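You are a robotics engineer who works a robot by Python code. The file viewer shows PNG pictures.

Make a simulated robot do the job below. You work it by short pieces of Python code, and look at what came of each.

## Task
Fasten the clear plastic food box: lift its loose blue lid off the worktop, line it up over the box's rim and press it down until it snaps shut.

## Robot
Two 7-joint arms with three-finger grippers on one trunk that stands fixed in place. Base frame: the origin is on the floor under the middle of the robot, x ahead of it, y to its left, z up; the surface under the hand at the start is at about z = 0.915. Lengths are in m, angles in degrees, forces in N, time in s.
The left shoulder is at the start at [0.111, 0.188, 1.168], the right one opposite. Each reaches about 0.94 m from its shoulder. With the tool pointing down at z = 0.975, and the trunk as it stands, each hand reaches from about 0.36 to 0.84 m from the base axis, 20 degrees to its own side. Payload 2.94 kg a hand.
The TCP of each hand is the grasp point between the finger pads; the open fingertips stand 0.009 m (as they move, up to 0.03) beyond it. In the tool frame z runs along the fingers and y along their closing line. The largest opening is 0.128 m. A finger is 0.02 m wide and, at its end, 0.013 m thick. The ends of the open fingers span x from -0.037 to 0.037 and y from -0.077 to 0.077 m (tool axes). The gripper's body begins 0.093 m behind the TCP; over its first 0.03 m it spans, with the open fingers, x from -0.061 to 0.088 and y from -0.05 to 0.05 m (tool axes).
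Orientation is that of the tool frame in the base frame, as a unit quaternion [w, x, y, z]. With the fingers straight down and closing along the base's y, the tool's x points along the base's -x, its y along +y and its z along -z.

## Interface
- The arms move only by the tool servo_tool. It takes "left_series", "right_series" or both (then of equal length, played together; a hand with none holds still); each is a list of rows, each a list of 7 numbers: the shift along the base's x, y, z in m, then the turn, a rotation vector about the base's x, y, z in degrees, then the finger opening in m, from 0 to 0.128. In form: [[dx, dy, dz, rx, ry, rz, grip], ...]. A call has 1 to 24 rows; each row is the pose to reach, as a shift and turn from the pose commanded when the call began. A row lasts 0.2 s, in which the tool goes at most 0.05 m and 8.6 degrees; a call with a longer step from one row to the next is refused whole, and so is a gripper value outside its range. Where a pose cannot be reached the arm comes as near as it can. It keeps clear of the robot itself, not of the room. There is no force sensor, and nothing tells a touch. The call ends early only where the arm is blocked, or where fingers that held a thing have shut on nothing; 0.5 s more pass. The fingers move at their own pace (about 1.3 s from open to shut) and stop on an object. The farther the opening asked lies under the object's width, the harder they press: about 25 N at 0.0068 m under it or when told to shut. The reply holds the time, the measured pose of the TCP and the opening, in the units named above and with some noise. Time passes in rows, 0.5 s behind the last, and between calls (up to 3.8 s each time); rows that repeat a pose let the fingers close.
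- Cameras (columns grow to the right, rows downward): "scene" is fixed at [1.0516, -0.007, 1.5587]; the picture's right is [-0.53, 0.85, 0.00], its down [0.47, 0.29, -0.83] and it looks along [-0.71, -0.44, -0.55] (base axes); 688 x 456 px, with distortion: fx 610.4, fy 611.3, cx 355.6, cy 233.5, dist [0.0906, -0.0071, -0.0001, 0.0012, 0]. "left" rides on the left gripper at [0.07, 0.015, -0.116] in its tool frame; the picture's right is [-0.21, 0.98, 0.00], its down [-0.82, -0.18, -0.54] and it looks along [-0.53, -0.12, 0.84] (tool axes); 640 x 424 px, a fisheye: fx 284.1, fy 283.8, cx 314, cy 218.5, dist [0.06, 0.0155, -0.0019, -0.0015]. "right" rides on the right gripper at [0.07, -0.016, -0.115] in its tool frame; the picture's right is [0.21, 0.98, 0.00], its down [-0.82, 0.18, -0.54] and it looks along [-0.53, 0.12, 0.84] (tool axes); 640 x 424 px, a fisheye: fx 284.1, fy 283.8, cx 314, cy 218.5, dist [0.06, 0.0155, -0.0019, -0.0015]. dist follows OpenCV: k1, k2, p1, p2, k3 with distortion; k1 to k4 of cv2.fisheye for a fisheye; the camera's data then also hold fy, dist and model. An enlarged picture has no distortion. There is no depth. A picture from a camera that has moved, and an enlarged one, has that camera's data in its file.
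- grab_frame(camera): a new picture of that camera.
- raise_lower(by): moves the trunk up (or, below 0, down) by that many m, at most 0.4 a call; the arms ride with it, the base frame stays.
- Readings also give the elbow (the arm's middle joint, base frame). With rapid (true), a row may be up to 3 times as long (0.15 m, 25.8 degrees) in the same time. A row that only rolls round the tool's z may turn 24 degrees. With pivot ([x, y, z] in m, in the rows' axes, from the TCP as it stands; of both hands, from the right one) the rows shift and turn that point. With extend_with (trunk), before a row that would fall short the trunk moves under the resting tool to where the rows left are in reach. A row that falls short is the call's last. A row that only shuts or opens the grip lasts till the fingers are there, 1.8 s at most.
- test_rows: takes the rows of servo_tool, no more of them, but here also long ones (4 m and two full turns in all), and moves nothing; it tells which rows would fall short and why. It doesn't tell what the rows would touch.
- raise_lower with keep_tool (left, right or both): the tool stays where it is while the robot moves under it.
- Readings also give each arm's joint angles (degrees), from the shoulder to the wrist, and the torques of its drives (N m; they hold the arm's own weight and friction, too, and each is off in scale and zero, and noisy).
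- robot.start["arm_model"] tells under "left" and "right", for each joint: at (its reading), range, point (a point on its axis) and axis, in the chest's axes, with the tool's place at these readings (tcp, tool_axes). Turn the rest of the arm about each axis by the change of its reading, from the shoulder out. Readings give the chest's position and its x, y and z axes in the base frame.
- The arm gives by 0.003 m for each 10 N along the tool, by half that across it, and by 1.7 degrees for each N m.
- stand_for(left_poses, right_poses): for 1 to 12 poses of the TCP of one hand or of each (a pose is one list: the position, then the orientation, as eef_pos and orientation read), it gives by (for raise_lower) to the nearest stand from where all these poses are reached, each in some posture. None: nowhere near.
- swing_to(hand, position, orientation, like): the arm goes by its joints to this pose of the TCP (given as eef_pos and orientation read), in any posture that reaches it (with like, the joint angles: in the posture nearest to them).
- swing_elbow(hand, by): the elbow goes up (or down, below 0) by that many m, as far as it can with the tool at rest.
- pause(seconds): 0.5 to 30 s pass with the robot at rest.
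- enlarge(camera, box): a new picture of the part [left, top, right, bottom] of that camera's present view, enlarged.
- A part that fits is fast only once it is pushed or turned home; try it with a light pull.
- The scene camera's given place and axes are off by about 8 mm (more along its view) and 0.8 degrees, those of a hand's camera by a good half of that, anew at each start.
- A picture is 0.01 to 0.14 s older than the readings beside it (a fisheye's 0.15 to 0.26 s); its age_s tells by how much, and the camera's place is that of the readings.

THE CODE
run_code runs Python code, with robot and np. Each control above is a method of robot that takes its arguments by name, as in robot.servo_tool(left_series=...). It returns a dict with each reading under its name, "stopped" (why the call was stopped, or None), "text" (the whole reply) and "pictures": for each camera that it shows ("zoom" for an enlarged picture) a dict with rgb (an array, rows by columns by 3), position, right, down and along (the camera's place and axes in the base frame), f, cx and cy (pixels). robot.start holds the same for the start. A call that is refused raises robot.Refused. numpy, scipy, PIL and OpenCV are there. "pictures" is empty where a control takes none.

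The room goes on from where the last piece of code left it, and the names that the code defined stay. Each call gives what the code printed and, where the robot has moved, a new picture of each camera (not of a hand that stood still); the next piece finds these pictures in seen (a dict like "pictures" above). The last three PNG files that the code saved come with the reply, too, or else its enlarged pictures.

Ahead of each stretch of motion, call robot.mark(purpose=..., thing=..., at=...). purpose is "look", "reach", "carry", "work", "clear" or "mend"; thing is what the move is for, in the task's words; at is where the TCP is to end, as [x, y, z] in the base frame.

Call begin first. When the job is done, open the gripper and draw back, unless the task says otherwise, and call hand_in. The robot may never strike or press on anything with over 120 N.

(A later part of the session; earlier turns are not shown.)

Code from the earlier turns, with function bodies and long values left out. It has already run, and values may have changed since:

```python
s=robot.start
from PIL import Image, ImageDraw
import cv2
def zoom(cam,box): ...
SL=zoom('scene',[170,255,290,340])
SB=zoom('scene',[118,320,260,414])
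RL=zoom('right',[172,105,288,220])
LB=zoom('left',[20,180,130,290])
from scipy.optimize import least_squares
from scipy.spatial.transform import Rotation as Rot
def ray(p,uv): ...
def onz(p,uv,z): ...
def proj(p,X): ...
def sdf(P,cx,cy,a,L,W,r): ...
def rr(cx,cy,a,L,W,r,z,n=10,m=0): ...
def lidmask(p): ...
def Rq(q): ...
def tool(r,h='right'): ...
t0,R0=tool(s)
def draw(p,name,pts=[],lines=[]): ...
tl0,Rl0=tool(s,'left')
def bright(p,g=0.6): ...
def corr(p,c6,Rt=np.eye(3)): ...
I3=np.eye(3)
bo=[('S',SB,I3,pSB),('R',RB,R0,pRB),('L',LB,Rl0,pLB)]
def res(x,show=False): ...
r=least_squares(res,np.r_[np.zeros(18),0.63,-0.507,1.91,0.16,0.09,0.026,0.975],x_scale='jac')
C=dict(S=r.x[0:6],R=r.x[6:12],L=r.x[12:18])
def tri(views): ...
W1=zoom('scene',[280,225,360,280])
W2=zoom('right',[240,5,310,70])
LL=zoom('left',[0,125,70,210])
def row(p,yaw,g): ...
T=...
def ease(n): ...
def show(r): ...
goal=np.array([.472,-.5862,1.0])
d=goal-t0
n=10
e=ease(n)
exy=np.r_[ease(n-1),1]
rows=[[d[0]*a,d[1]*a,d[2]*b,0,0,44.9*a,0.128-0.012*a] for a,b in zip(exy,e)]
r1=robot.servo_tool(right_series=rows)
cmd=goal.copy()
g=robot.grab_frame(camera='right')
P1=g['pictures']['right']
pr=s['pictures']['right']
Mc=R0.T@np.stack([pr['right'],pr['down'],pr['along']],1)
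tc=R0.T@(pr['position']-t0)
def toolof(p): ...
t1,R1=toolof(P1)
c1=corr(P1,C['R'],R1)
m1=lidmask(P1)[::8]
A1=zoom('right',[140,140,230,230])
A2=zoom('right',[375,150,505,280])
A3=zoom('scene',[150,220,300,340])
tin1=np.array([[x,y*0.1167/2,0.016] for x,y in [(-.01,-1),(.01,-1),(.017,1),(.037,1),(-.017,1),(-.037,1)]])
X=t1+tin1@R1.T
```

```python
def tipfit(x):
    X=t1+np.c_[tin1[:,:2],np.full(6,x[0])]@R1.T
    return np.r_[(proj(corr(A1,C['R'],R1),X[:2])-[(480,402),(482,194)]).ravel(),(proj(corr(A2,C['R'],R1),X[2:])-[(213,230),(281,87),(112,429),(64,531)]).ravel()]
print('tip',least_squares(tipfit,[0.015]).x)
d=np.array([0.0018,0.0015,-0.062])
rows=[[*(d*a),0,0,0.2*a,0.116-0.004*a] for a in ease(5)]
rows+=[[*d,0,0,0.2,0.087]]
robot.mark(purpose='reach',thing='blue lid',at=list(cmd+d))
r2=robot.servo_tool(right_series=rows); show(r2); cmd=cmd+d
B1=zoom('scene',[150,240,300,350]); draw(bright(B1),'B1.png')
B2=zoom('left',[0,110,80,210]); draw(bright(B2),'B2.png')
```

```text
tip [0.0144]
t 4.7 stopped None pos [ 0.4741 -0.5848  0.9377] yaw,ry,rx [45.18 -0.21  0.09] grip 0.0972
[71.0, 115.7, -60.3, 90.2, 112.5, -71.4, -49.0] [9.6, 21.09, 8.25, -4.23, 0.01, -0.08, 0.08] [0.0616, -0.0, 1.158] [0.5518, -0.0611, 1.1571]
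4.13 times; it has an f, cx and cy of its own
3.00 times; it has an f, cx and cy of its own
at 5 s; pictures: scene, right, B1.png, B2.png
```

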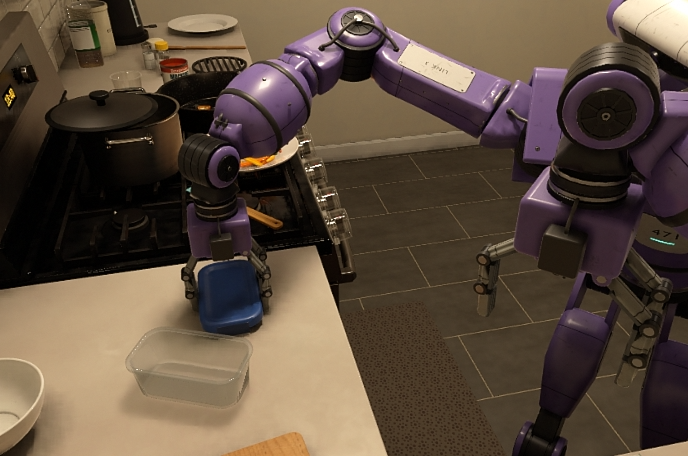

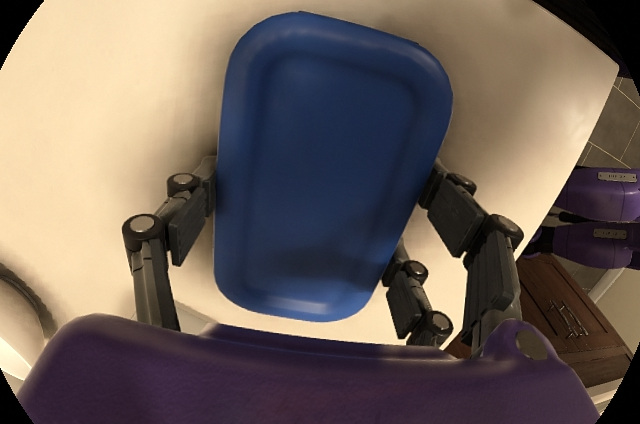

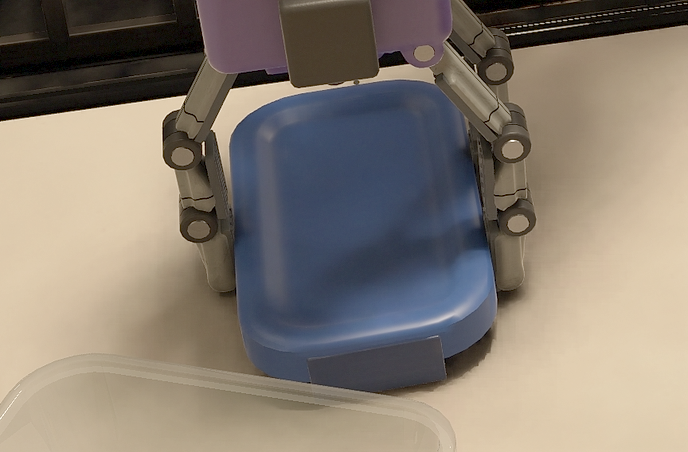

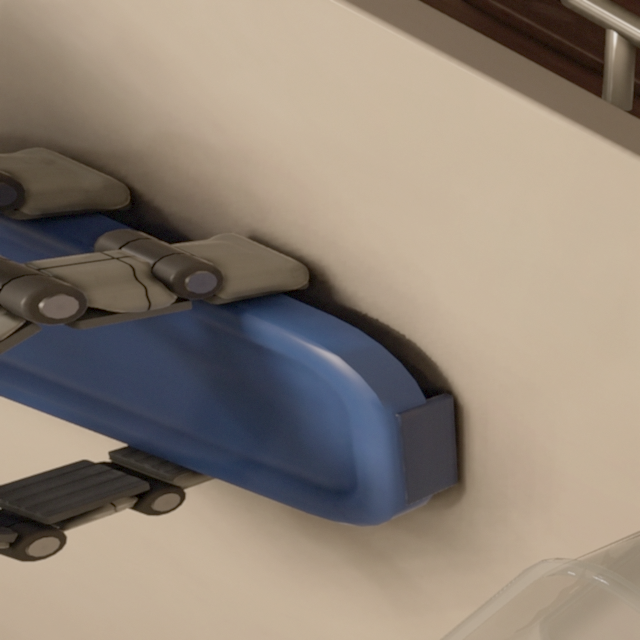

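```python
cB1=corr(B1,C['S']);cB2=corr(B2,C['L'],Rl0)
print(B2['position'],LB['position'],B2['along'],LB['along'])
print('tab top',tri([(cB1,(440,336)),(cB2,(399,414))]))
print('tab bottom',tri([(cB1,(445,379)),(cB2,(453,395))]))
print('tab top2',tri([(cB1,(308,359)),(cB2,(407,503))]))
P2=robot.grab_frame(camera='right')['pictures']['right']; t2,R2=toolof(P2); print(t2, r2['right_eef_pos'])
SL2=zoom('scene',[170,255,290,340]); draw(bright(SL2),'SL2.png')
Image.fromarray(((bright(SL2)['rgb'].astype(int)+bright(SL)['rgb'])//2).astype(np.uint8)).save('mix.png')
RH=zoom('right',[195,0,470,335]); draw(bright(RH),'RH.png')
```

```text
[ 0.4798 -0.0461  1.2721] [ 0.4798 -0.0461  1.2721] [ 0.5273 -0.1167 -0.8416] [ 0.5273 -0.1167 -0.8417]
tab top (array([ 0.5141, -0.5069,  0.9354]), [np.float64(0.5), np.float64(0.5)])
tab bottom (array([ 0.5137, -0.5074,  0.9133]), [np.float64(0.59), np.float64(0.59)])
tab top2 (array([ 0.5485, -0.5423,  0.9335]), [np.float64(0.26), np.float64(0.26)])
[ 0.4755 -0.5823  0.9376] [0.4741, -0.5848, 0.9377]
5.34 times; it has an f, cx and cy of its own
1.52 times; it has an f, cx and cy of its own
at 5 s; pictures: SL2.png, mix.png, RH.png
```

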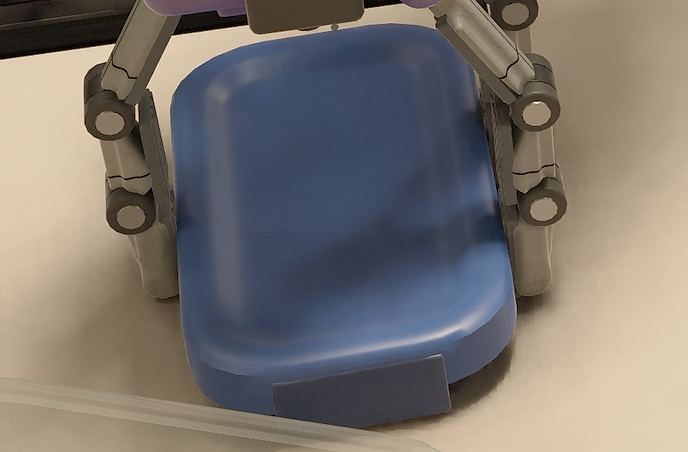

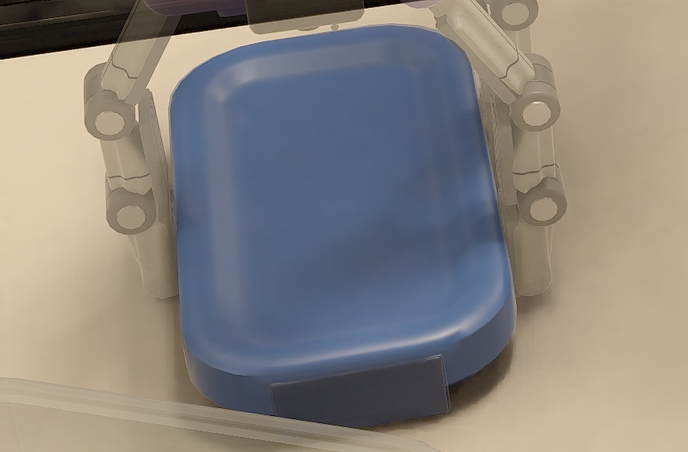

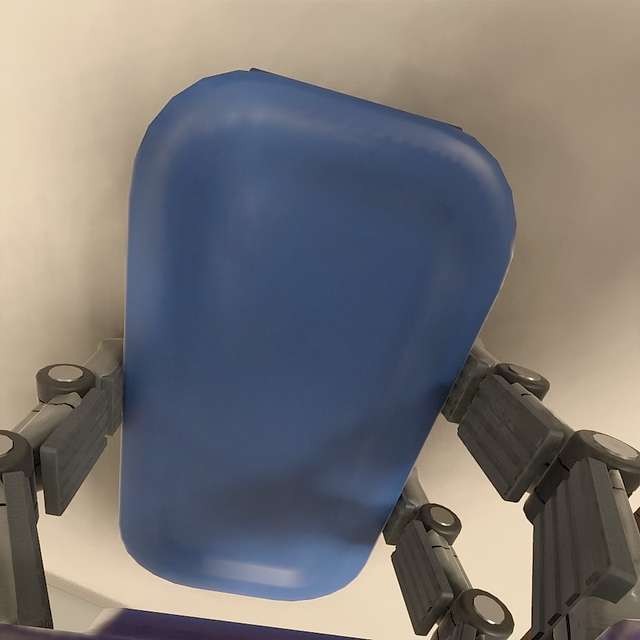

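```python
goal=np.array([0.638,-0.5045,cmd[2]+0.066]); d=goal-cmd
a=np.r_[0,0,0,ease(12),1]
zz=np.array([0.006,0.022,0.045,0.066,0.081,0.090,0.094,0.095,0.095,0.094,0.091,0.086,0.080,0.074,0.069,0.066])
rows=[[d[0]*k,d[1]*k,z,0,0,63.7*k,0.087] for k,z in zip(a,zz)]
robot.mark(purpose='carry',thing='blue lid',at=list(goal))
r3=robot.servo_tool(right_series=rows); show(r3); cmd=goal.copy()
S3=zoom('scene',[110,295,275,414]); draw(bright(S3,0.8),'S3.png')
L3=zoom('left',[10,180,120,290]); draw(bright(L3,0.8),'L3.png')
RH3=zoom('right',[195,0,470,335]); draw(bright(RH3),'RH3.png')
```

```text
t 8.4 stopped None pos [ 0.6367 -0.5051  1.0047] yaw,ry,rx [108.71   0.25   0.04] grip 0.0972
[91.5, 84.9, -45.0, 65.9, 87.9, -101.5, -104.6] [19.6, 16.97, 8.87, 0.16, 0.02, -0.04, 0.04] [0.0615, -0.0, 1.1578] [0.5517, -0.0611, 1.1572]
3.83 times; it has an f, cx and cy of its own
2.78 times; it has an f, cx and cy of its own
1.52 times; it has an f, cx and cy of its own
at 8 s; pictures: scene, right, S3.png, L3.png, RH3.png
```

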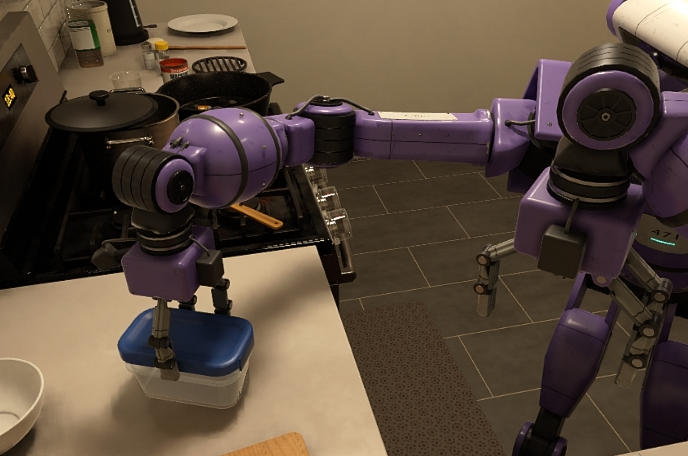

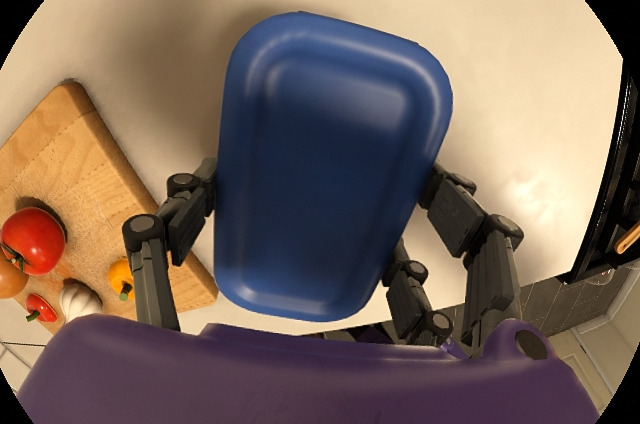

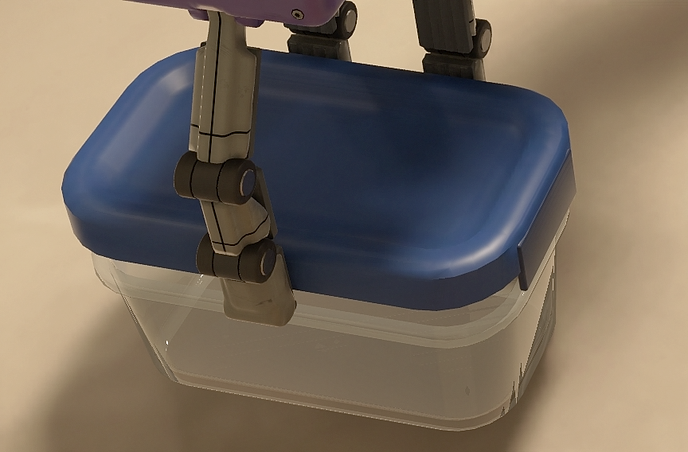

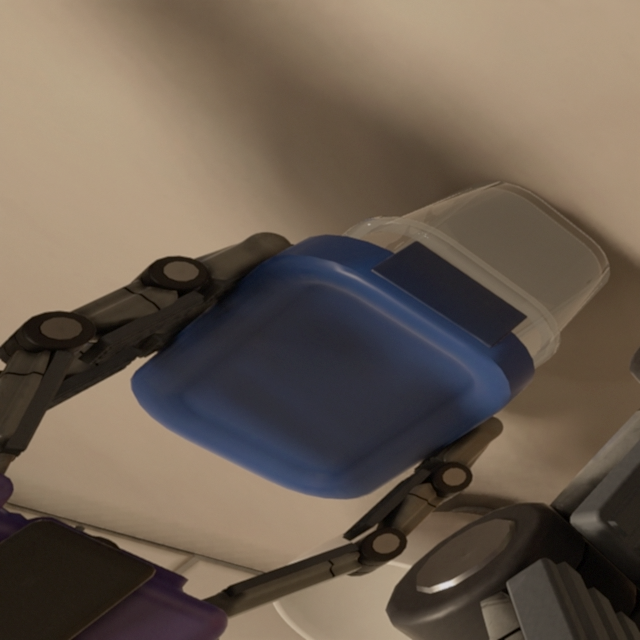

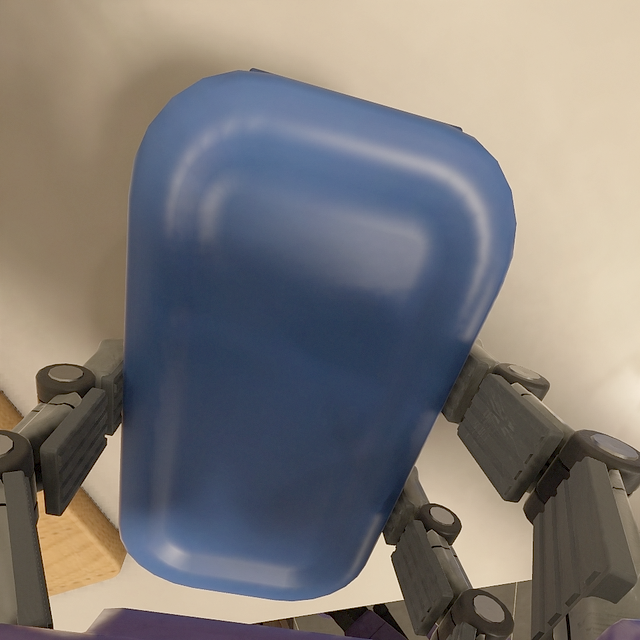

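```python
from scipy.spatial import ConvexHull
from scipy.ndimage import map_coordinates, gaussian_filter
def sil(p,step=12,minb=85):
    c=lidmask(p).astype(float); im=p['rgb'].astype(float); H,W=im.shape[:2]; out=[]
    red=gaussian_filter(im[...,0],0.7); cen=c.mean(0)
    hull=cv2.convexHull(c.astype(np.float32))
    for i in range(0,len(c),step):
        q=c[i]
        if min(q[0],q[1],W-1-q[0],H-1-q[1])<8: continue
        if cv2.pointPolygonTest(hull,(float(q[0]),float(q[1])),True)>5: continue
        t=c[(i+5)%len(c)]-c[i-5]; n=np.array([t[1],-t[0]]); n/=np.linalg.norm(n)+1e-9
        if n@(q-cen)<0:n=-n
        ss=np.arange(-5,5.01,0.25); v=map_coordinates(red,[q[1]+ss*n[1],q[0]+ss*n[0]],order=1)
        if v[-4:].mean()<minb: continue
        gr=np.gradient(v); k=gr.argmax(); w=np.clip(gr,0,None)*(abs(ss-ss[k])<=1.5)
        out.append(q+n*(w@ss/w.sum()))
    return np.array(out)
def lidparts(sh):
    L,W,r,h1,h2,k,tw,tt,tb=sh
    body=np.r_[rr(0,0,0,L,W,r,0,7),rr(0,0,0,L,W,r,h1,7),rr(0,0,0,L-2*k,W-2*k,r-k,h1+h2,7)]
    tabs=[np.array([[sg*x,y,z] for x in (L/2,L/2+tt) for y in(-tw/2,tw/2) for z in (-tb,h1)]) for sg in (1,-1)]
    return [body]+tabs
def place(X,pose): return X@Rot.from_euler('ZYX',pose[3:6]).as_matrix().T+pose[:3]
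def silres(p,uv,sh,pose):
    ds=[]
    for X in lidparts(sh):
        E=ConvexHull(proj(p,place(X,pose))).equations
        ds.append((uv@E[:,:2].T+E[:,2]).max(1))
    return np.min(ds,0)/p['f']*((pose[:3]-p['position'])@p['along'])
t3,R3=toolof(RH3)
lv=[('S',SL,I3,0,sil(SL,20)),('L',LL,Rl0,0,sil(LL,20)),('R',RL,R0,0,sil(RL,25)),('S',S3,I3,1,sil(S3,14,70)),('L',L3,Rl0,1,sil(L3,10,70)),('R',RH3,R3,1,sil(RH3,25))]
tabo=[('S',SL,I3,0,[(1,1,(440,358)),(1,0,(447,413)),(-1,1,(270,385))]),('L',LL,Rl0,0,[(1,1,(429,384)),(1,0,(492,365)),(-1,1,(436,487)),(-1,0,(496,461))]),
('S',S3,I3,1,[(-1,1,(522,247)),(-1,0,(527,290)),(1,1,(571,151))]),('L',L3,Rl0,1,[(1,1,(374,270)),(1,0,(416,241)),(-1,1,(492,346)),(-1,0,(527,317))])]
sh0=np.array([.171,.098,.029,.014,.003,.004,.049,.002,.007])
def unpack(x):
    return dict(S=x[0:6],R=x[6:12],L=x[12:18]),x[18:25],x[25:34],[np.r_[x[34:38],0,0],x[38:44]],x[44:47]
def res2(x,show_=False):
    Cc,b,sh,ps,off=unpack(x); o=list(res(x[:25],show_)*np.r_[np.full(38,0.5),np.ones(len(res(x[:25]))-38)])
    for c,p,Rc,i,uv in lv:
        q=corr(p,Cc[c],Rc)
        if p is RH3: q['position']=q['position']+off
        e=silres(q,uv,sh,ps[i]); o+=list(e/0.0004)
        if show_: print(c,i,len(e),(e.std()*1000).round(2),(e.mean()*1000).round(2))
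    for c,p,Rc,i,obs in tabo:
        q=corr(p,Cc[c],Rc)
        X=place(np.array([[sh[0]/2+sh[7],sy*sh[6]/2,sh[3] if top else -sh[8]] for sy,top,_ in obs]),ps[i])
        e=(proj(q,X)-[u for _,_,u in obs])/p['f']*((X-q['position'])@q['along'])[:,None]; o+=list(e.ravel()/0.0004)
        if show_: print('tab',c,i,(e*1000).round(1).tolist())
    o+=list((sh-sh0)/0.003)+list(off/0.002)
    return np.array(o)
x0=np.r_[r.x,sh0,.472,-.586,.920,.78,.636,-.505,.987,1.9,0,0.02,0,0,0]
rb=least_squares(res2,x0,x_scale='jac',loss='soft_l1'); res2(rb.x,True)
C2,box2,sh,ps,off=unpack(rb.x)
print(C2);print('box',box2,np.degrees(box2[2]));print('shape',sh);print(ps[0]);print(ps[1][:3],np.degrees(ps[1][3:]),off,t3)
for n,(c,p,Rc,i,uv) in zip(('S3','L3'),lv[3:5]):
    q=bright(corr(p,C2[c],Rc),0.8); B=place(lidparts(sh)[0],ps[1])
    draw(q,n+'.png',lines=[(B[:28],'red'),(B[28:56],'yellow'),(rr(*box2),'lime')])
```

```text
R [[0.0, -0.1], [-0.0, 1.1]]
R [[-0.1, -0.1], [-0.2, 0.1]]
R [[-0.1, -0.0], [0.0, -0.1]]
L [[1.2, -0.2], [1.0, 0.2]]
L [[-0.3, -0.1], [-0.5, 0.1]]
L [[-0.2, -0.2], [-0.1, -1.0]]
S [[0.5, -1.0], [-0.1, -0.2], [0.3, -0.8], [-0.1, -0.9]]
S [[-0.0, 0.6], [-0.4, 1.1]]
S [[-0.2, 0.2]]
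S box 0.40427646380331317 0.02615106941539166
R box 0.511995675670551 -0.025445194352167848
L box 1.074830736811118 0.03718158186030881
S 0 42 0.18 0.05
L 0 21 0.1 0.02
R 0 35 0.66 -0.09
S 1 24 0.06 -0.04
L 1 39 0.31 -0.06
R 1 44 0.16 -0.01
tab S 0 [[-0.2, 0.2], [-0.2, -0.0], [0.2, 0.3]]
tab L 0 [[0.4, 0.3], [-0.6, -0.3], [0.3, 0.1], [-1.0, 0.9]]
tab S 1 [[-0.6, -0.1], [0.1, 0.2], [-0.2, -0.6]]
tab L 1 [[-0.4, -0.4], [0.8, -0.2], [-0.5, 0.0], [0.1, -0.6]]
{'S': array([-0.0013,  0.0172,  0.01  , -0.5539,  0.5674, -0.6336]), 'R': array([-0.0027, -0.0007, -0.0041, -0.4345,  0.1588, -0.0543]), 'L': array([-0.0082,  0.0038,  0.0022, -0.1804, -0.3049,  0.0704])}
box [ 0.6382 -0.5046  1.8987  0.1634  0.0928  0.0271  0.9714] 108.7878999676112
shape [ 0.1691  0.0969  0.0295  0.0117  0.0034 -0.      0.0486  0.0005  0.0094]
[ 0.4736 -0.5858  0.9237  0.7867  0.      0.    ]
[ 0.6373 -0.5057  0.9905] [108.577   -0.0813   1.2782] [ 0.0028 -0.0015  0.0004] [ 0.634  -0.5026  1.0044]
at 8 s; pictures: S3.png, L3.png
```

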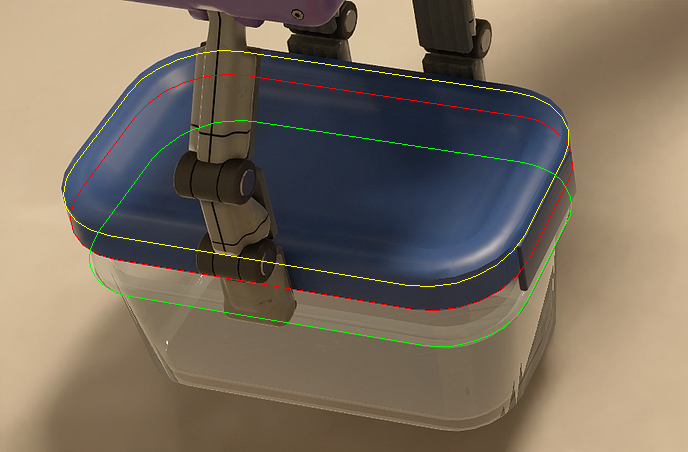

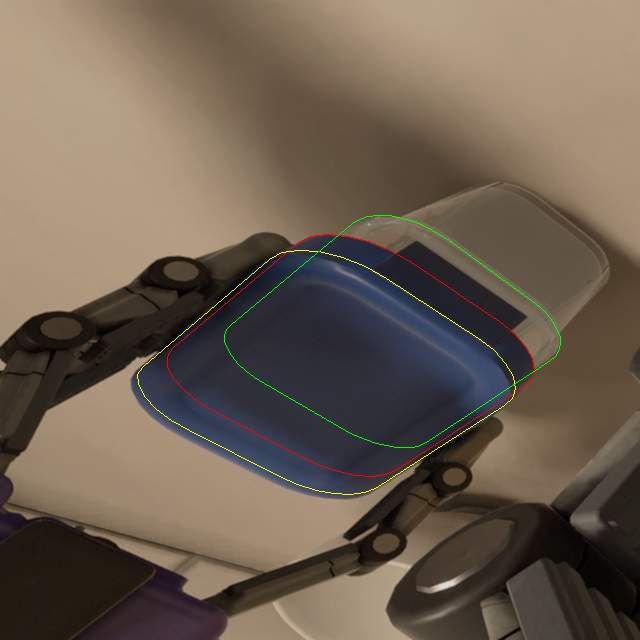

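```python
def rimres(p,uv,b,th):
    X=np.r_[rr(*b[:6],b[6]+th/2,7),rr(*b[:6],b[6]-th/2,7)]
    E=ConvexHull(proj(p,X)).equations
    return (np.array(uv)@E[:,:2].T+E[:,2]).max(1)/p['f']*((X.mean(0)-p['position'])@p['along'])
def res3(x,show_=False):
    Cc,b,sh,ps,off=unpack(x); o=res2(x[:47]); k=38
    for c,p,Rc,uv in bo:
        e=rimres(corr(p,Cc[c],Rc),uv,b,x[47]); o[k:k+len(e)]=e/0.0003; k+=len(e)
        if show_: print(c,e.std()*1000,e.mean()*1000)
    return o
rc=least_squares(res3,np.r_[rb.x,0.003],x_scale='jac',loss='soft_l1'); res3(rc.x,True)
C2,box2,sh,ps,off=unpack(rc.x); th=rc.x[47]
print(C2);print('box',box2,np.degrees(box2[2]),th);print('shape',sh);print(ps[0]);print(ps[1][:3],np.degrees(ps[1][3:]),off)
print('err',(box2[:2]-ps[1][:2])*1000)
for i in range(3): print(toolof(robot.grab_frame(camera='right')['pictures']['right'])[0])
```

```text
S 0.1556439771693909 -0.03134128405420491
R 0.20837229642040683 0.03500870363320843
L 0.5907823833566903 -0.07939529252872023
{'S': array([-0.001 ,  0.0174,  0.0095, -0.5775,  0.6102, -0.6359]), 'R': array([-0.0028, -0.0006, -0.0041, -0.4048,  0.1794, -0.0538]), 'L': array([-0.0084,  0.0042,  0.0029, -0.0864, -0.3039,  0.1144])}
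box [ 0.6379 -0.5047  1.8986  0.1617  0.0906  0.0256  0.9712] 108.78227752427897 0.0029961115419969405
shape [ 0.1688  0.0967  0.0294  0.0118  0.0035 -0.0001  0.0486  0.0006  0.0093]
[ 0.4734 -0.5858  0.9237  0.7868  0.      0.    ]
[ 0.6372 -0.5058  0.9904] [108.5654  -0.0428   1.2762] [ 0.0027 -0.0016  0.0006]
err [0.7478 1.0819]
[ 0.634  -0.5026  1.0044]
[ 0.634  -0.5026  1.0044]
[ 0.634  -0.5026  1.0044]
at 8 s; pictures: none, as the robot has not moved
```

```python
d=np.array([0.0002,0.0008,-0.015]); w=np.array([0.41,-1.21,0.15])
rows=[[d[0]*a,d[1]*a,d[2]*b,*(w*a),0.087] for a,b in zip([.5,1,1,1,1],ease(5))]
robot.mark(purpose='carry',thing='blue lid',at=list(cmd+d))
r4=robot.servo_tool(right_series=rows); show(r4); cmd=cmd+d
def measure(guess,tag):
    S=zoom('scene',[110,300,275,419]); L=zoom('left',[15,180,125,290])
    vs=[(corr(S,C2['S']),sil(S,8,70)),(corr(L,C2['L'],Rl0),sil(L,8,70))]
    f=least_squares(lambda x:np.concatenate([silres(p,uv,sh,x) for p,uv in vs])/0.0003,guess,x_scale='jac',loss='soft_l1')
    print('lid',f.x[:3],np.degrees(f.x[3:]),'rms',f.fun.std()*.3,'n',[len(v[1]) for v in vs],'err mm',(box2[:2]-f.x[:2])*1000)
    B=place(lidparts(sh)[0],f.x)
    for n,(p,uv) in zip('SL',vs): draw(bright(p,0.8),n+tag+'.png',lines=[(B[:28],'red'),(rr(*box2),'lime')])
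    return f.x,S,L
p4,S4,L4=measure(ps[1]+[0,0,-.015,0,0,-.02],'4')
SB4=zoom('scene',[118,320,260,414]); Image.fromarray(((bright(SB4,.8)['rgb'].astype(int)+bright(SB,.8)['rgb'])//2).astype(np.uint8)).save('mix.png')
```

```text
t 9.6 stopped None pos [ 0.6381 -0.5049  0.99  ] yaw,ry,rx [108.81  -1.32   0.46] grip 0.0972
[88.5, 85.8, -44.3, 68.1, 89.0, -98.1, -103.8] [18.35, 16.65, 9.08, -0.34, -0.05, 0.06, 0.03] [0.0616, -0.0, 1.158] [0.5518, -0.0611, 1.157]
3.83 times; it has an f, cx and cy of its own
2.87 times; it has an f, cx and cy of its own
lid [ 0.6381 -0.5051  0.9758] [108.6465   0.2324  -0.2557] rms 0.24703535928308495 n [38, 49] err mm [-0.1765  0.3936]
4.84 times; it has an f, cx and cy of its own
at 10 s; pictures: scene, right, S4.png, L4.png, mix.png
```

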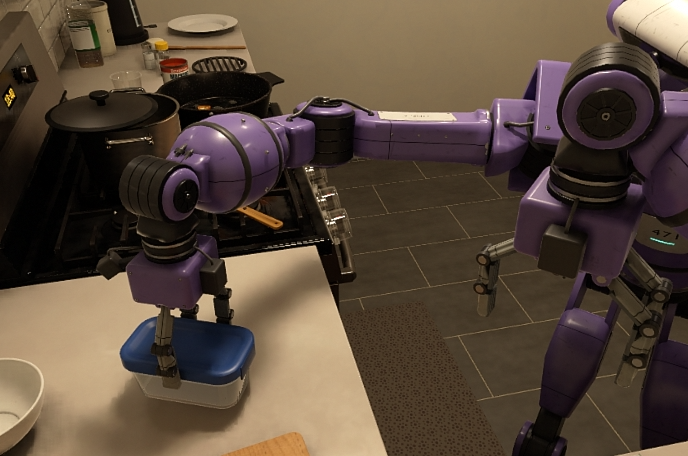

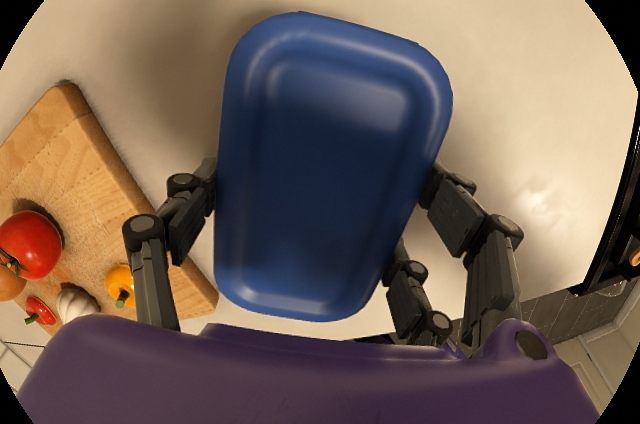

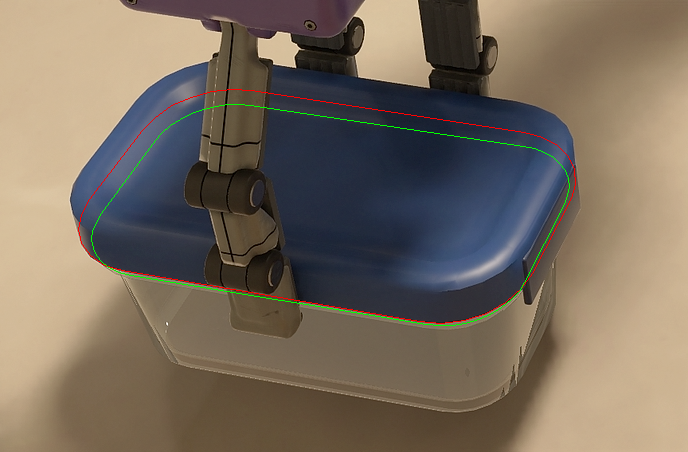

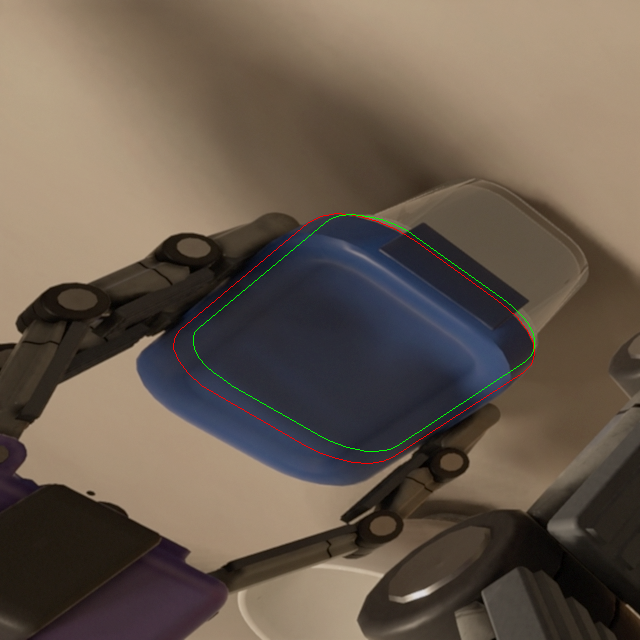

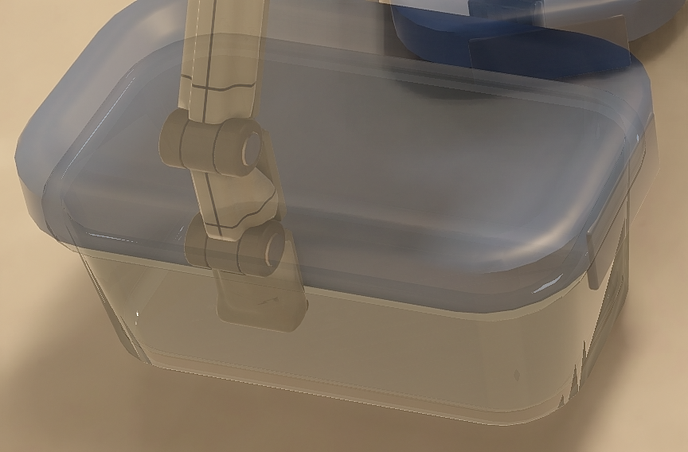

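```python
d=np.array([0,0.0001,-0.024])
rows=[[*(d*a),0,0,0,0.087] for a in ease(8)]
robot.mark(purpose='work',thing='blue lid',at=list(cmd+d))
r5=robot.servo_tool(right_series=rows); show(r5); cmd=cmd+d; print(cmd); print(r5['text'][:300])
am=s['arm_model']['right']
def jac(r):
    q=np.radians(np.array(r['right_joint angles'])-am['at']); R=np.eye(3); t=np.zeros(3); ax=[];pt=[]
    for i in range(7):
        a=np.array(am['axis'][i]);p=np.array(am['point'][i]); ax.append(R@a); pt.append(R@p+t)
        Ri=Rot.from_rotvec(a*q[i]).as_matrix(); t=t+R@(p-Ri@p); R=R@Ri
    tcp=R@am['tcp']+t; A=np.array(r['chest axes']).T
    return np.array([A@np.cross(a,tcp-p) for a,p in zip(ax,pt)])
def force(r,ref): return np.linalg.lstsq(jac(r),np.array(r['right_joint torques'])-ref['right_joint torques'],rcond=None)[0]
print('F',force(r5,r4))
p5,S5,L5=measure(p4+[0,0,-.011,0,0,0],'5')
```

```text
t 11.5 stopped None pos [ 0.6385 -0.5052  0.9773] yaw,ry,rx [108.56  -1.83   0.38] grip 0.0972
[86.8, 85.5, -44.1, 68.2, 88.8, -96.4, -103.8] [9.87, 10.14, 2.25, -0.11, 0.25, -0.14, 0.1] [0.0617, 0.0009, 1.1583] [0.5481, -0.0611, 1.1571]
[ 0.6382 -0.5036  0.965 ]
time_s: 11.5
left_eef_pos: [0.5481, -0.0611, 1.1571]
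left_orientation: [0.001, -0.001, 1.0, -0.001]
left_grip_width: 0.1282
left_joint angles: [127.9, 39.5, -53.6, 86.4, -80.0, 115.0, -100.4]
left_joint torques: [19.52, 5.91, 8.23, -2.19, -0.04, 0.05, -0.07]
left_elbow: [0.4669, 0.2318, 1.2493]
righ
F [ -0.7151   1.2486 -18.6163]
3.83 times; it has an f, cx and cy of its own
2.87 times; it has an f, cx and cy of its own
lid [ 0.6392 -0.5037  0.9655] [108.7171  -0.3101  -0.1102] rms 0.32785748554620775 n [36, 41] err mm [-1.2756 -1.0235]
at 12 s; pictures: scene, right, S5.png, L5.png
```

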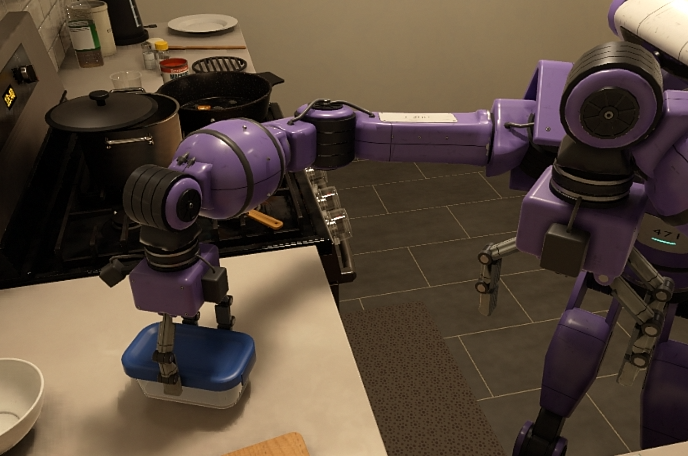

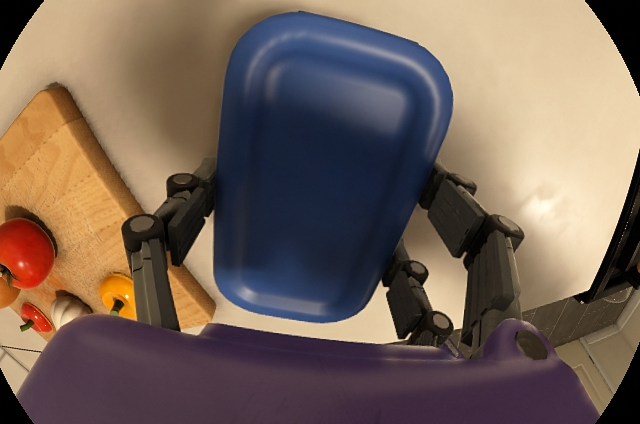

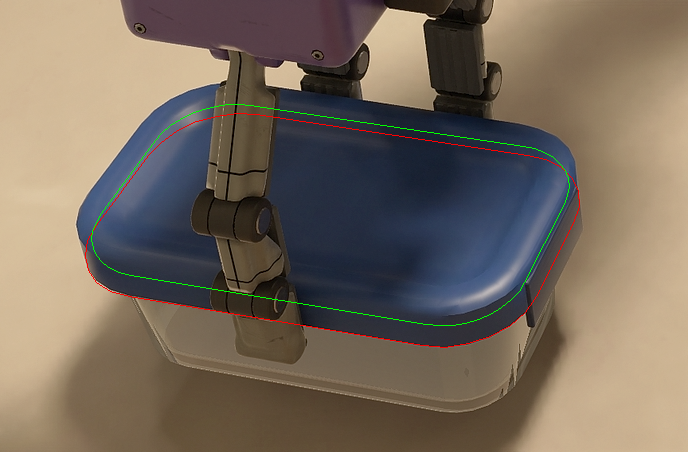

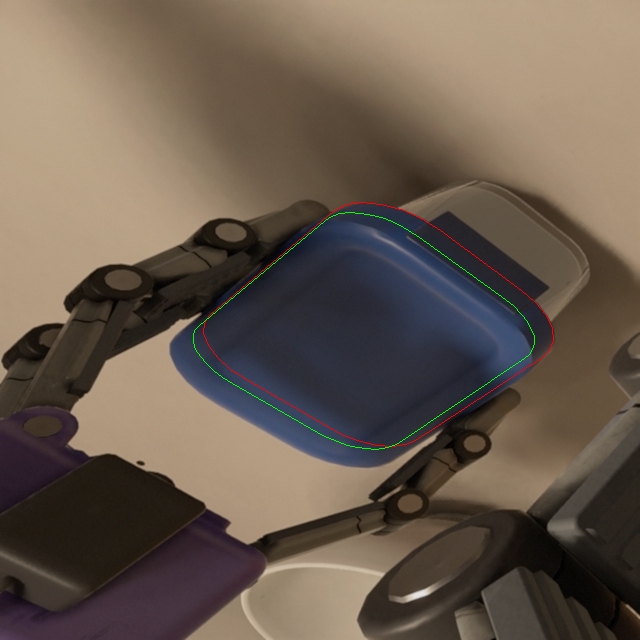

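```python
def inhand(p):
    t,R=toolof(p); q=corr(p,C2['R'],R); uv=sil(p,10,60)
    f=least_squares(lambda x:np.r_[silres(q,uv,sh,x)/0.0003],np.r_[t+[0,0,-.014],1.897,0,0],x_scale='jac',loss='soft_l1')
    print('hand',t,'lid in hand',R.T@(f.x[:3]-t),'lid',f.x[:3],np.degrees(f.x[3:]))
inhand(RH3); RH5=zoom('right',[195,0,470,335]); inhand(RH5)
d=np.array([0,0,-0.010])
rows=[[*(d*a),0,0,0,0.087] for a in [.2,.45,.7,.9,1]]
robot.mark(purpose='work',thing='blue lid',at=list(cmd+d))
r6=robot.servo_tool(right_series=rows); show(r6); cmd=cmd+d; print(cmd); print(r6['text'][:200])
print('F',force(r6,r4))
RH6=zoom('right',[195,0,470,335]); inhand(RH6)
p6,S6,L6=measure(p5,'6')
```

```text
hand [ 0.634  -0.5026  1.0044] lid in hand [ 0.0017 -0.      0.0147] lid [ 0.6345 -0.5042  0.9897] [108.5115  -0.0221   1.3106]
1.52 times; it has an f, cx and cy of its own
hand [ 0.6356 -0.5015  0.9761] lid in hand [ 0.0017 -0.0001  0.0143] lid [ 0.6367 -0.5029  0.9619] [108.5071   0.0204  -0.3346]
t 12.8 stopped None pos [ 0.6389 -0.5037  0.9681] yaw,ry,rx [108.65  -1.96   0.57] grip 0.0976
[85.4, 85.6, -43.9, 68.9, 89.0, -94.9, -103.5] [8.35, 11.23, 2.33, -0.21, 0.18, -0.51, 0.05] [0.0618, 0.0009, 1.1583] [0.5483, -0.061, 1.1574]
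[ 0.6382 -0.5036  0.955 ]
time_s: 12.8
left_eef_pos: [0.5483, -0.061, 1.1574]
left_orientation: [0.001, -0.001, 1.0, -0.001]
left_grip_width: 0.1282
left_joint angles: [127.9, 39.4, -53.6, 86.4, -80.0, 115.0, -100.4]
left_join
F [ -3.3264   0.1387 -18.6176]
1.52 times; it has an f, cx and cy of its own
hand [ 0.6358 -0.5001  0.9678] lid in hand [ 0.0022 -0.      0.0042] lid [ 0.6367 -0.5022  0.9637] [108.5323  -0.1668  -0.1774]
3.83 times; it has an f, cx and cy of its own
2.87 times; it has an f, cx and cy of its own
lid [ 0.6391 -0.5041  0.9652] [109.0359  -0.336    0.0016] rms 0.32705236327947884 n [31, 36] err mm [-1.195  -0.6671]
at 13 s; pictures: scene, right, S6.png, L6.png
```

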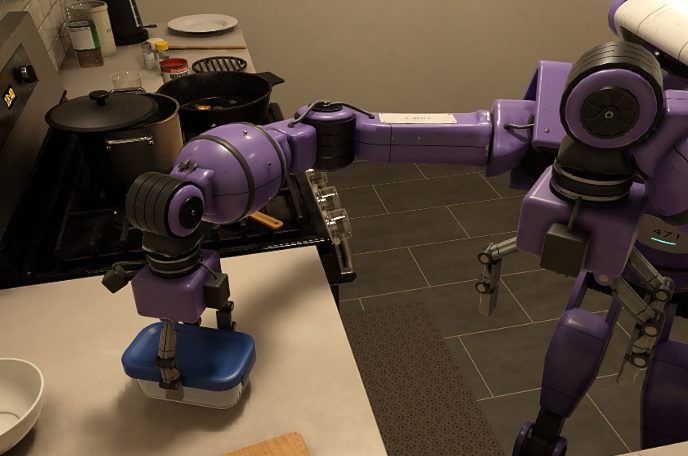

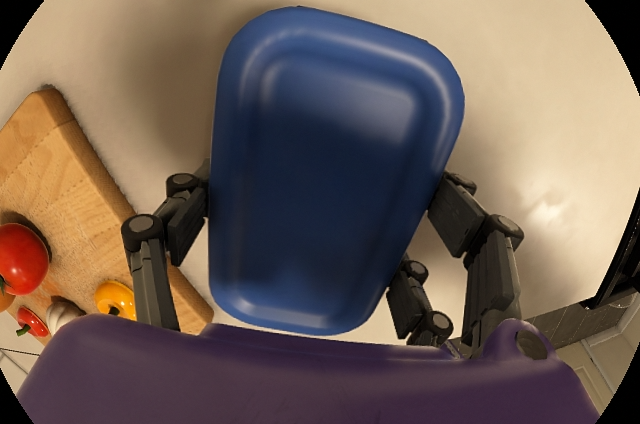

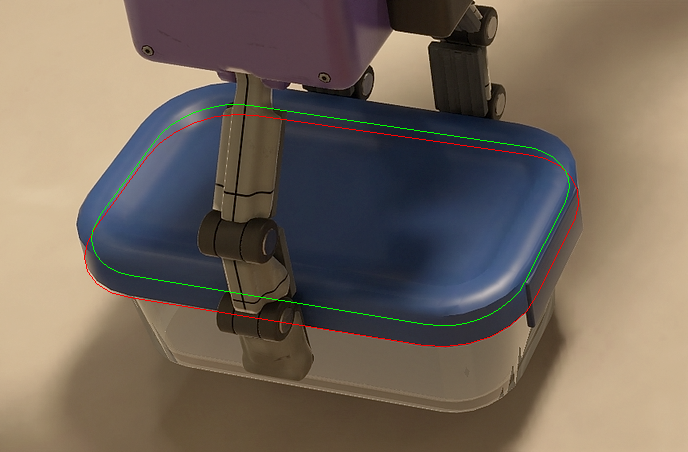

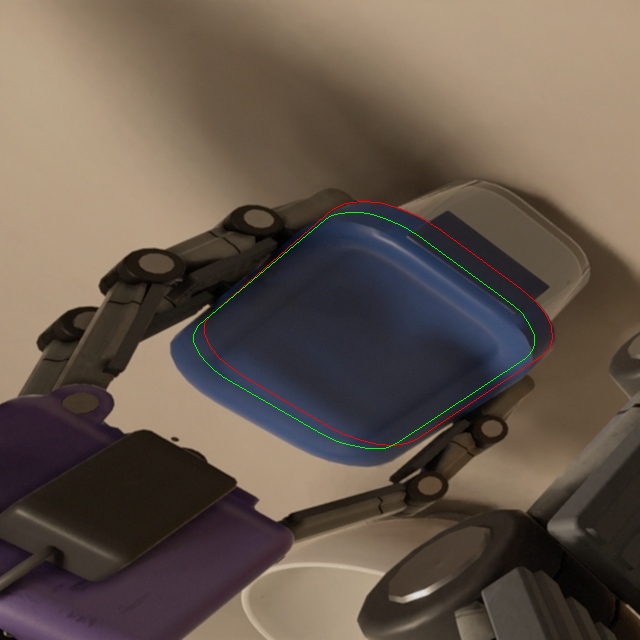

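```python
SB6=zoom('scene',[118,320,260,414])
d=np.array([0,0,0.018])
rows=[[*(d*a),0,0,0,0.087] for a in ease(5)]
robot.mark(purpose='work',thing='blue lid',at=list(cmd+d))
r7=robot.servo_tool(right_series=rows); show(r7); cmd=cmd+d; print(cmd)
print('F',force(r7,r4))
SB7=zoom('scene',[118,320,260,414])
p7,S7,L7=measure(p6+[0,0,.004,0,0,0],'7')
draw(bright(SB6,.8),'SB6.png');draw(bright(SB7,.8),'SB7.png')
```

```text
4.84 times; it has an f, cx and cy of its own
t 14.1 stopped None pos [ 0.6382 -0.5033  0.9726] yaw,ry,rx [108.72  -1.32   0.46] grip 0.0967
[86.0, 85.7, -43.7, 69.0, 88.9, -96.2, -103.4] [18.88, 18.64, 9.77, -0.39, 0.02, 0.03, -0.03] [0.0632, -0.001, 1.1584] [0.5505, -0.0612, 1.1566]
[ 0.6382 -0.5036  0.973 ]
F [-1.7051 -0.9746  2.8947]
4.84 times; it has an f, cx and cy of its own
3.83 times; it has an f, cx and cy of its own
2.87 times; it has an f, cx and cy of its own
lid [ 0.6378 -0.504   0.9688] [109.3101  -0.6394   1.0427] rms 0.5322392674794987 n [33, 41] err mm [ 0.1213 -0.6903]
at 14 s; pictures: scene, right, L7.png, SB6.png, SB7.png
```

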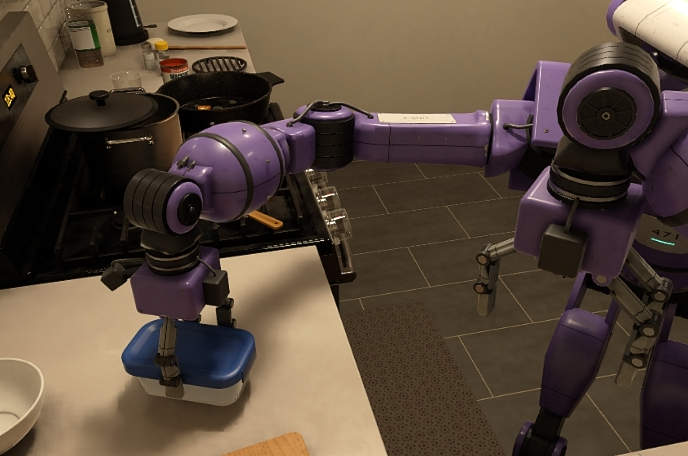

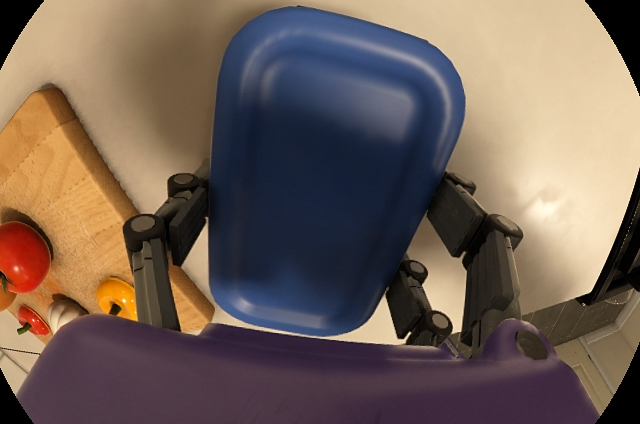

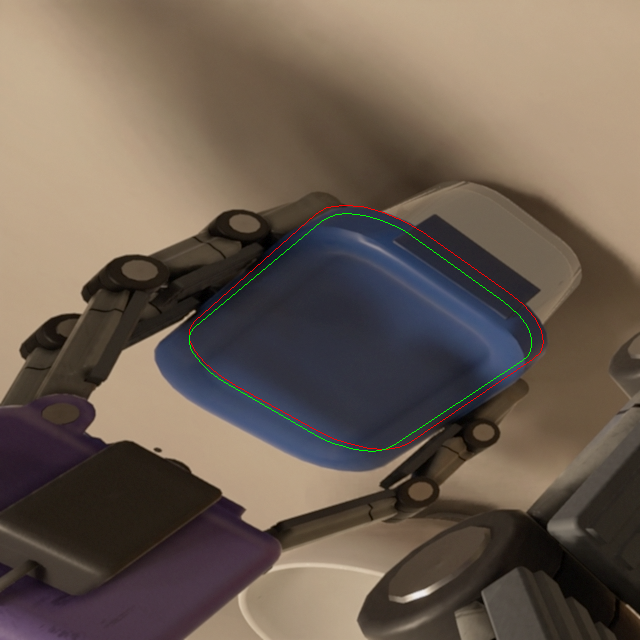

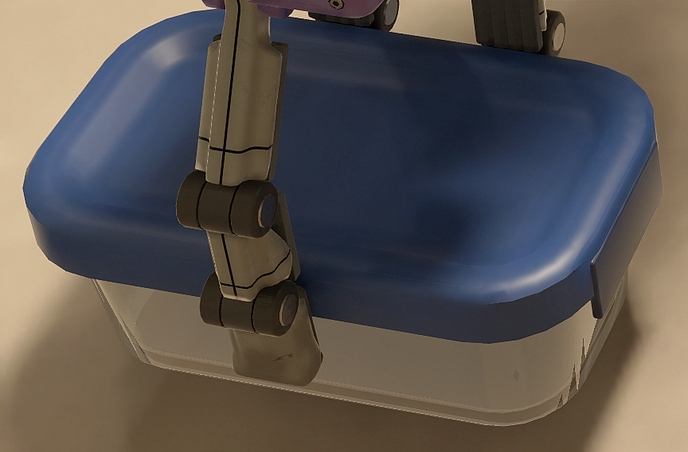

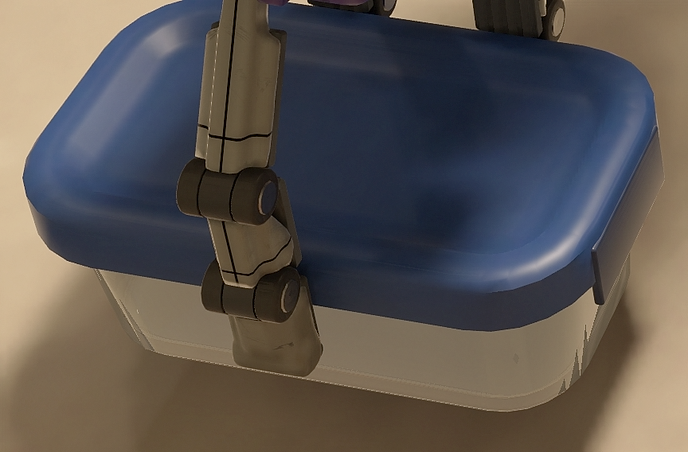

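```python
robot.mark(purpose='carry',thing='food box with its lid',at=list(cmd+[0,0,-.005]))
r8=robot.servo_tool(right_series=[[0,0,-.003,0,0,0,.087],[0,0,-.005,0,0,0,.087],[0,0,-.005,0,0,0,.112]]); show(r8); cmd=cmd+[0,0,-.005]
if r8['right_grip_width']>0.106:
    d=np.array([0,-0.0005,1.018-cmd[2]]); w=np.array([-0.41,1.21,0])
    a=ease(6); g=[.112]*5+[.09]
    rows=[[*(d*k),*(w*k),gg] for k,gg in zip(a,g)]+[[*d,*w,0.035]]
    robot.mark(purpose='reach',thing='blue lid',at=list(cmd+d))
    r9=robot.servo_tool(right_series=rows); show(r9); cmd=cmd+d
    p9,S9,L9=measure(p6,'9')
    SB9=zoom('scene',[118,320,260,414]); draw(bright(SB9,.8),'SB9.png')
```

```text
t 15.2 stopped None pos [ 0.6376 -0.505   0.9665] yaw,ry,rx [108.72  -1.32   0.46] grip 0.1119
[85.6, 85.4, -43.8, 68.7, 88.9, -95.7, -103.6] [19.02, 17.54, 8.87, -0.78, -0.01, -0.13, 0.02] [0.0631, -0.0008, 1.1585] [0.5504, -0.061, 1.1564]
t 17.4 stopped None pos [ 0.6371 -0.5035  1.0187] yaw,ry,rx [109.06   0.12   0.23] grip 0.0352
[92.5, 84.7, -44.4, 65.6, 87.4, -103.0, -105.0] [19.46, 15.7, 8.33, -0.58, 0.0, -0.09, 0.01] [0.0617, -0.0005, 1.159] [0.5505, -0.0611, 1.1563]
3.83 times; it has an f, cx and cy of its own
2.87 times; it has an f, cx and cy of its own
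lid [ 0.6379 -0.504   0.9655] [108.9342   0.2053  -0.2509] rms 0.4003018704090418 n [104, 35] err mm [ 0.054 -0.716]
4.84 times; it has an f, cx and cy of its own
at 17 s; pictures: scene, right, S9.png, L9.png, SB9.png
```

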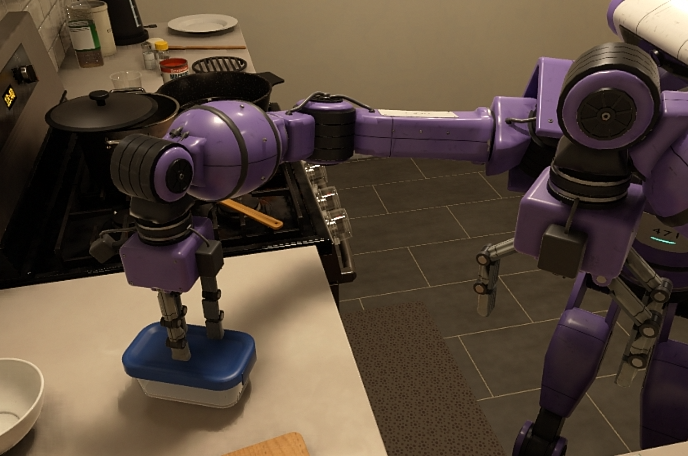

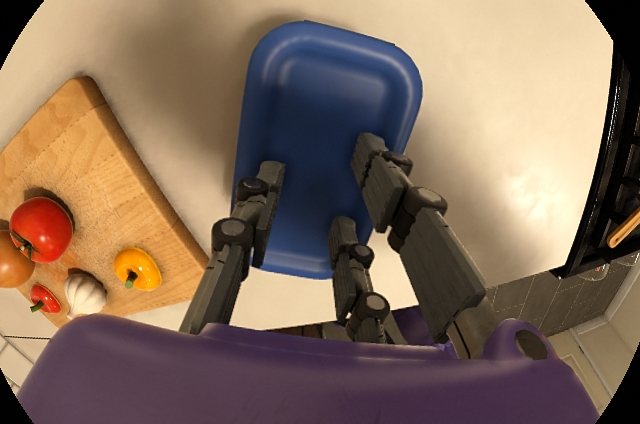

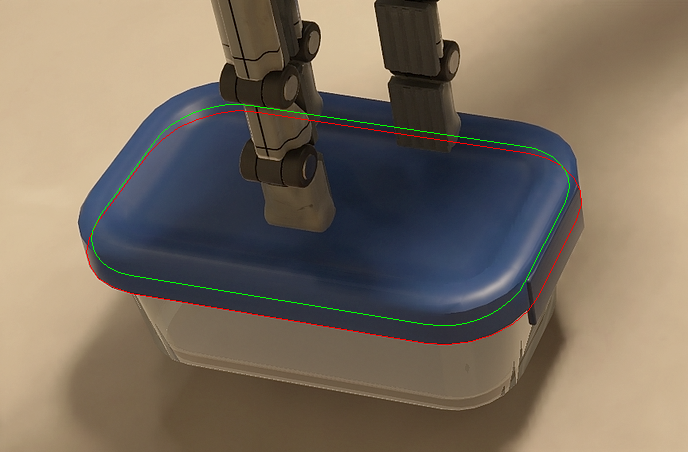

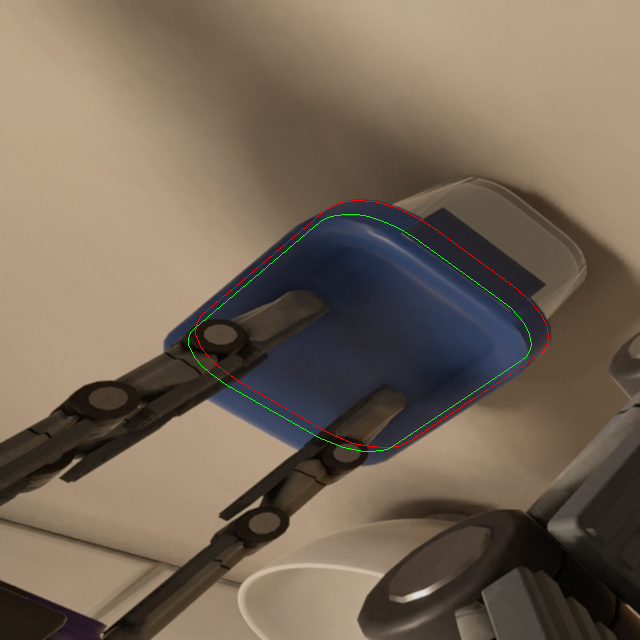

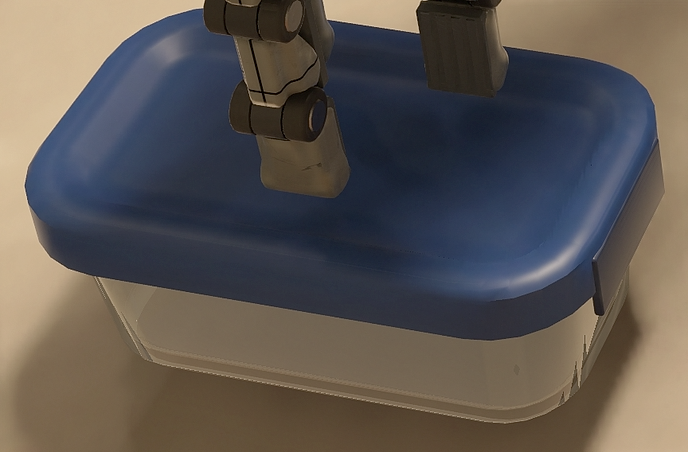

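```python
d=np.array([0,0,0.986-cmd[2]])
rows=[[*(d*a),0,0,0,0.035] for a in ease(9)]
robot.mark(purpose='work',thing='blue lid',at=list(cmd+d))
r10=robot.servo_tool(right_series=rows); show(r10); cmd=cmd+d; print(cmd)
print('F',force(r10,r9))
SB10=zoom('scene',[118,320,260,414]); draw(bright(SB10,.8),'SB10.png')
Image.fromarray(np.clip(128+3*(SB10['rgb'].astype(int)-SB9['rgb']),0,255).astype(np.uint8)).save('diff.png')
```

```text
t 19.7 stopped None pos [ 0.6365 -0.5053  1.0081] yaw,ry,rx [109.12  -0.48   0.08] grip 0.0359
[90.6, 84.5, -43.9, 65.6, 87.3, -101.2, -105.2] [1.52, 2.7, -2.77, -0.07, 0.83, 0.34, 0.08] [0.0586, 0.002, 1.1608] [0.5469, -0.0578, 1.1576]
[ 0.6382 -0.5041  0.986 ]
F [  0.2682   3.0645 -37.5735]
4.84 times; it has an f, cx and cy of its own
at 20 s; pictures: scene, right, left, SB10.png, diff.png
```

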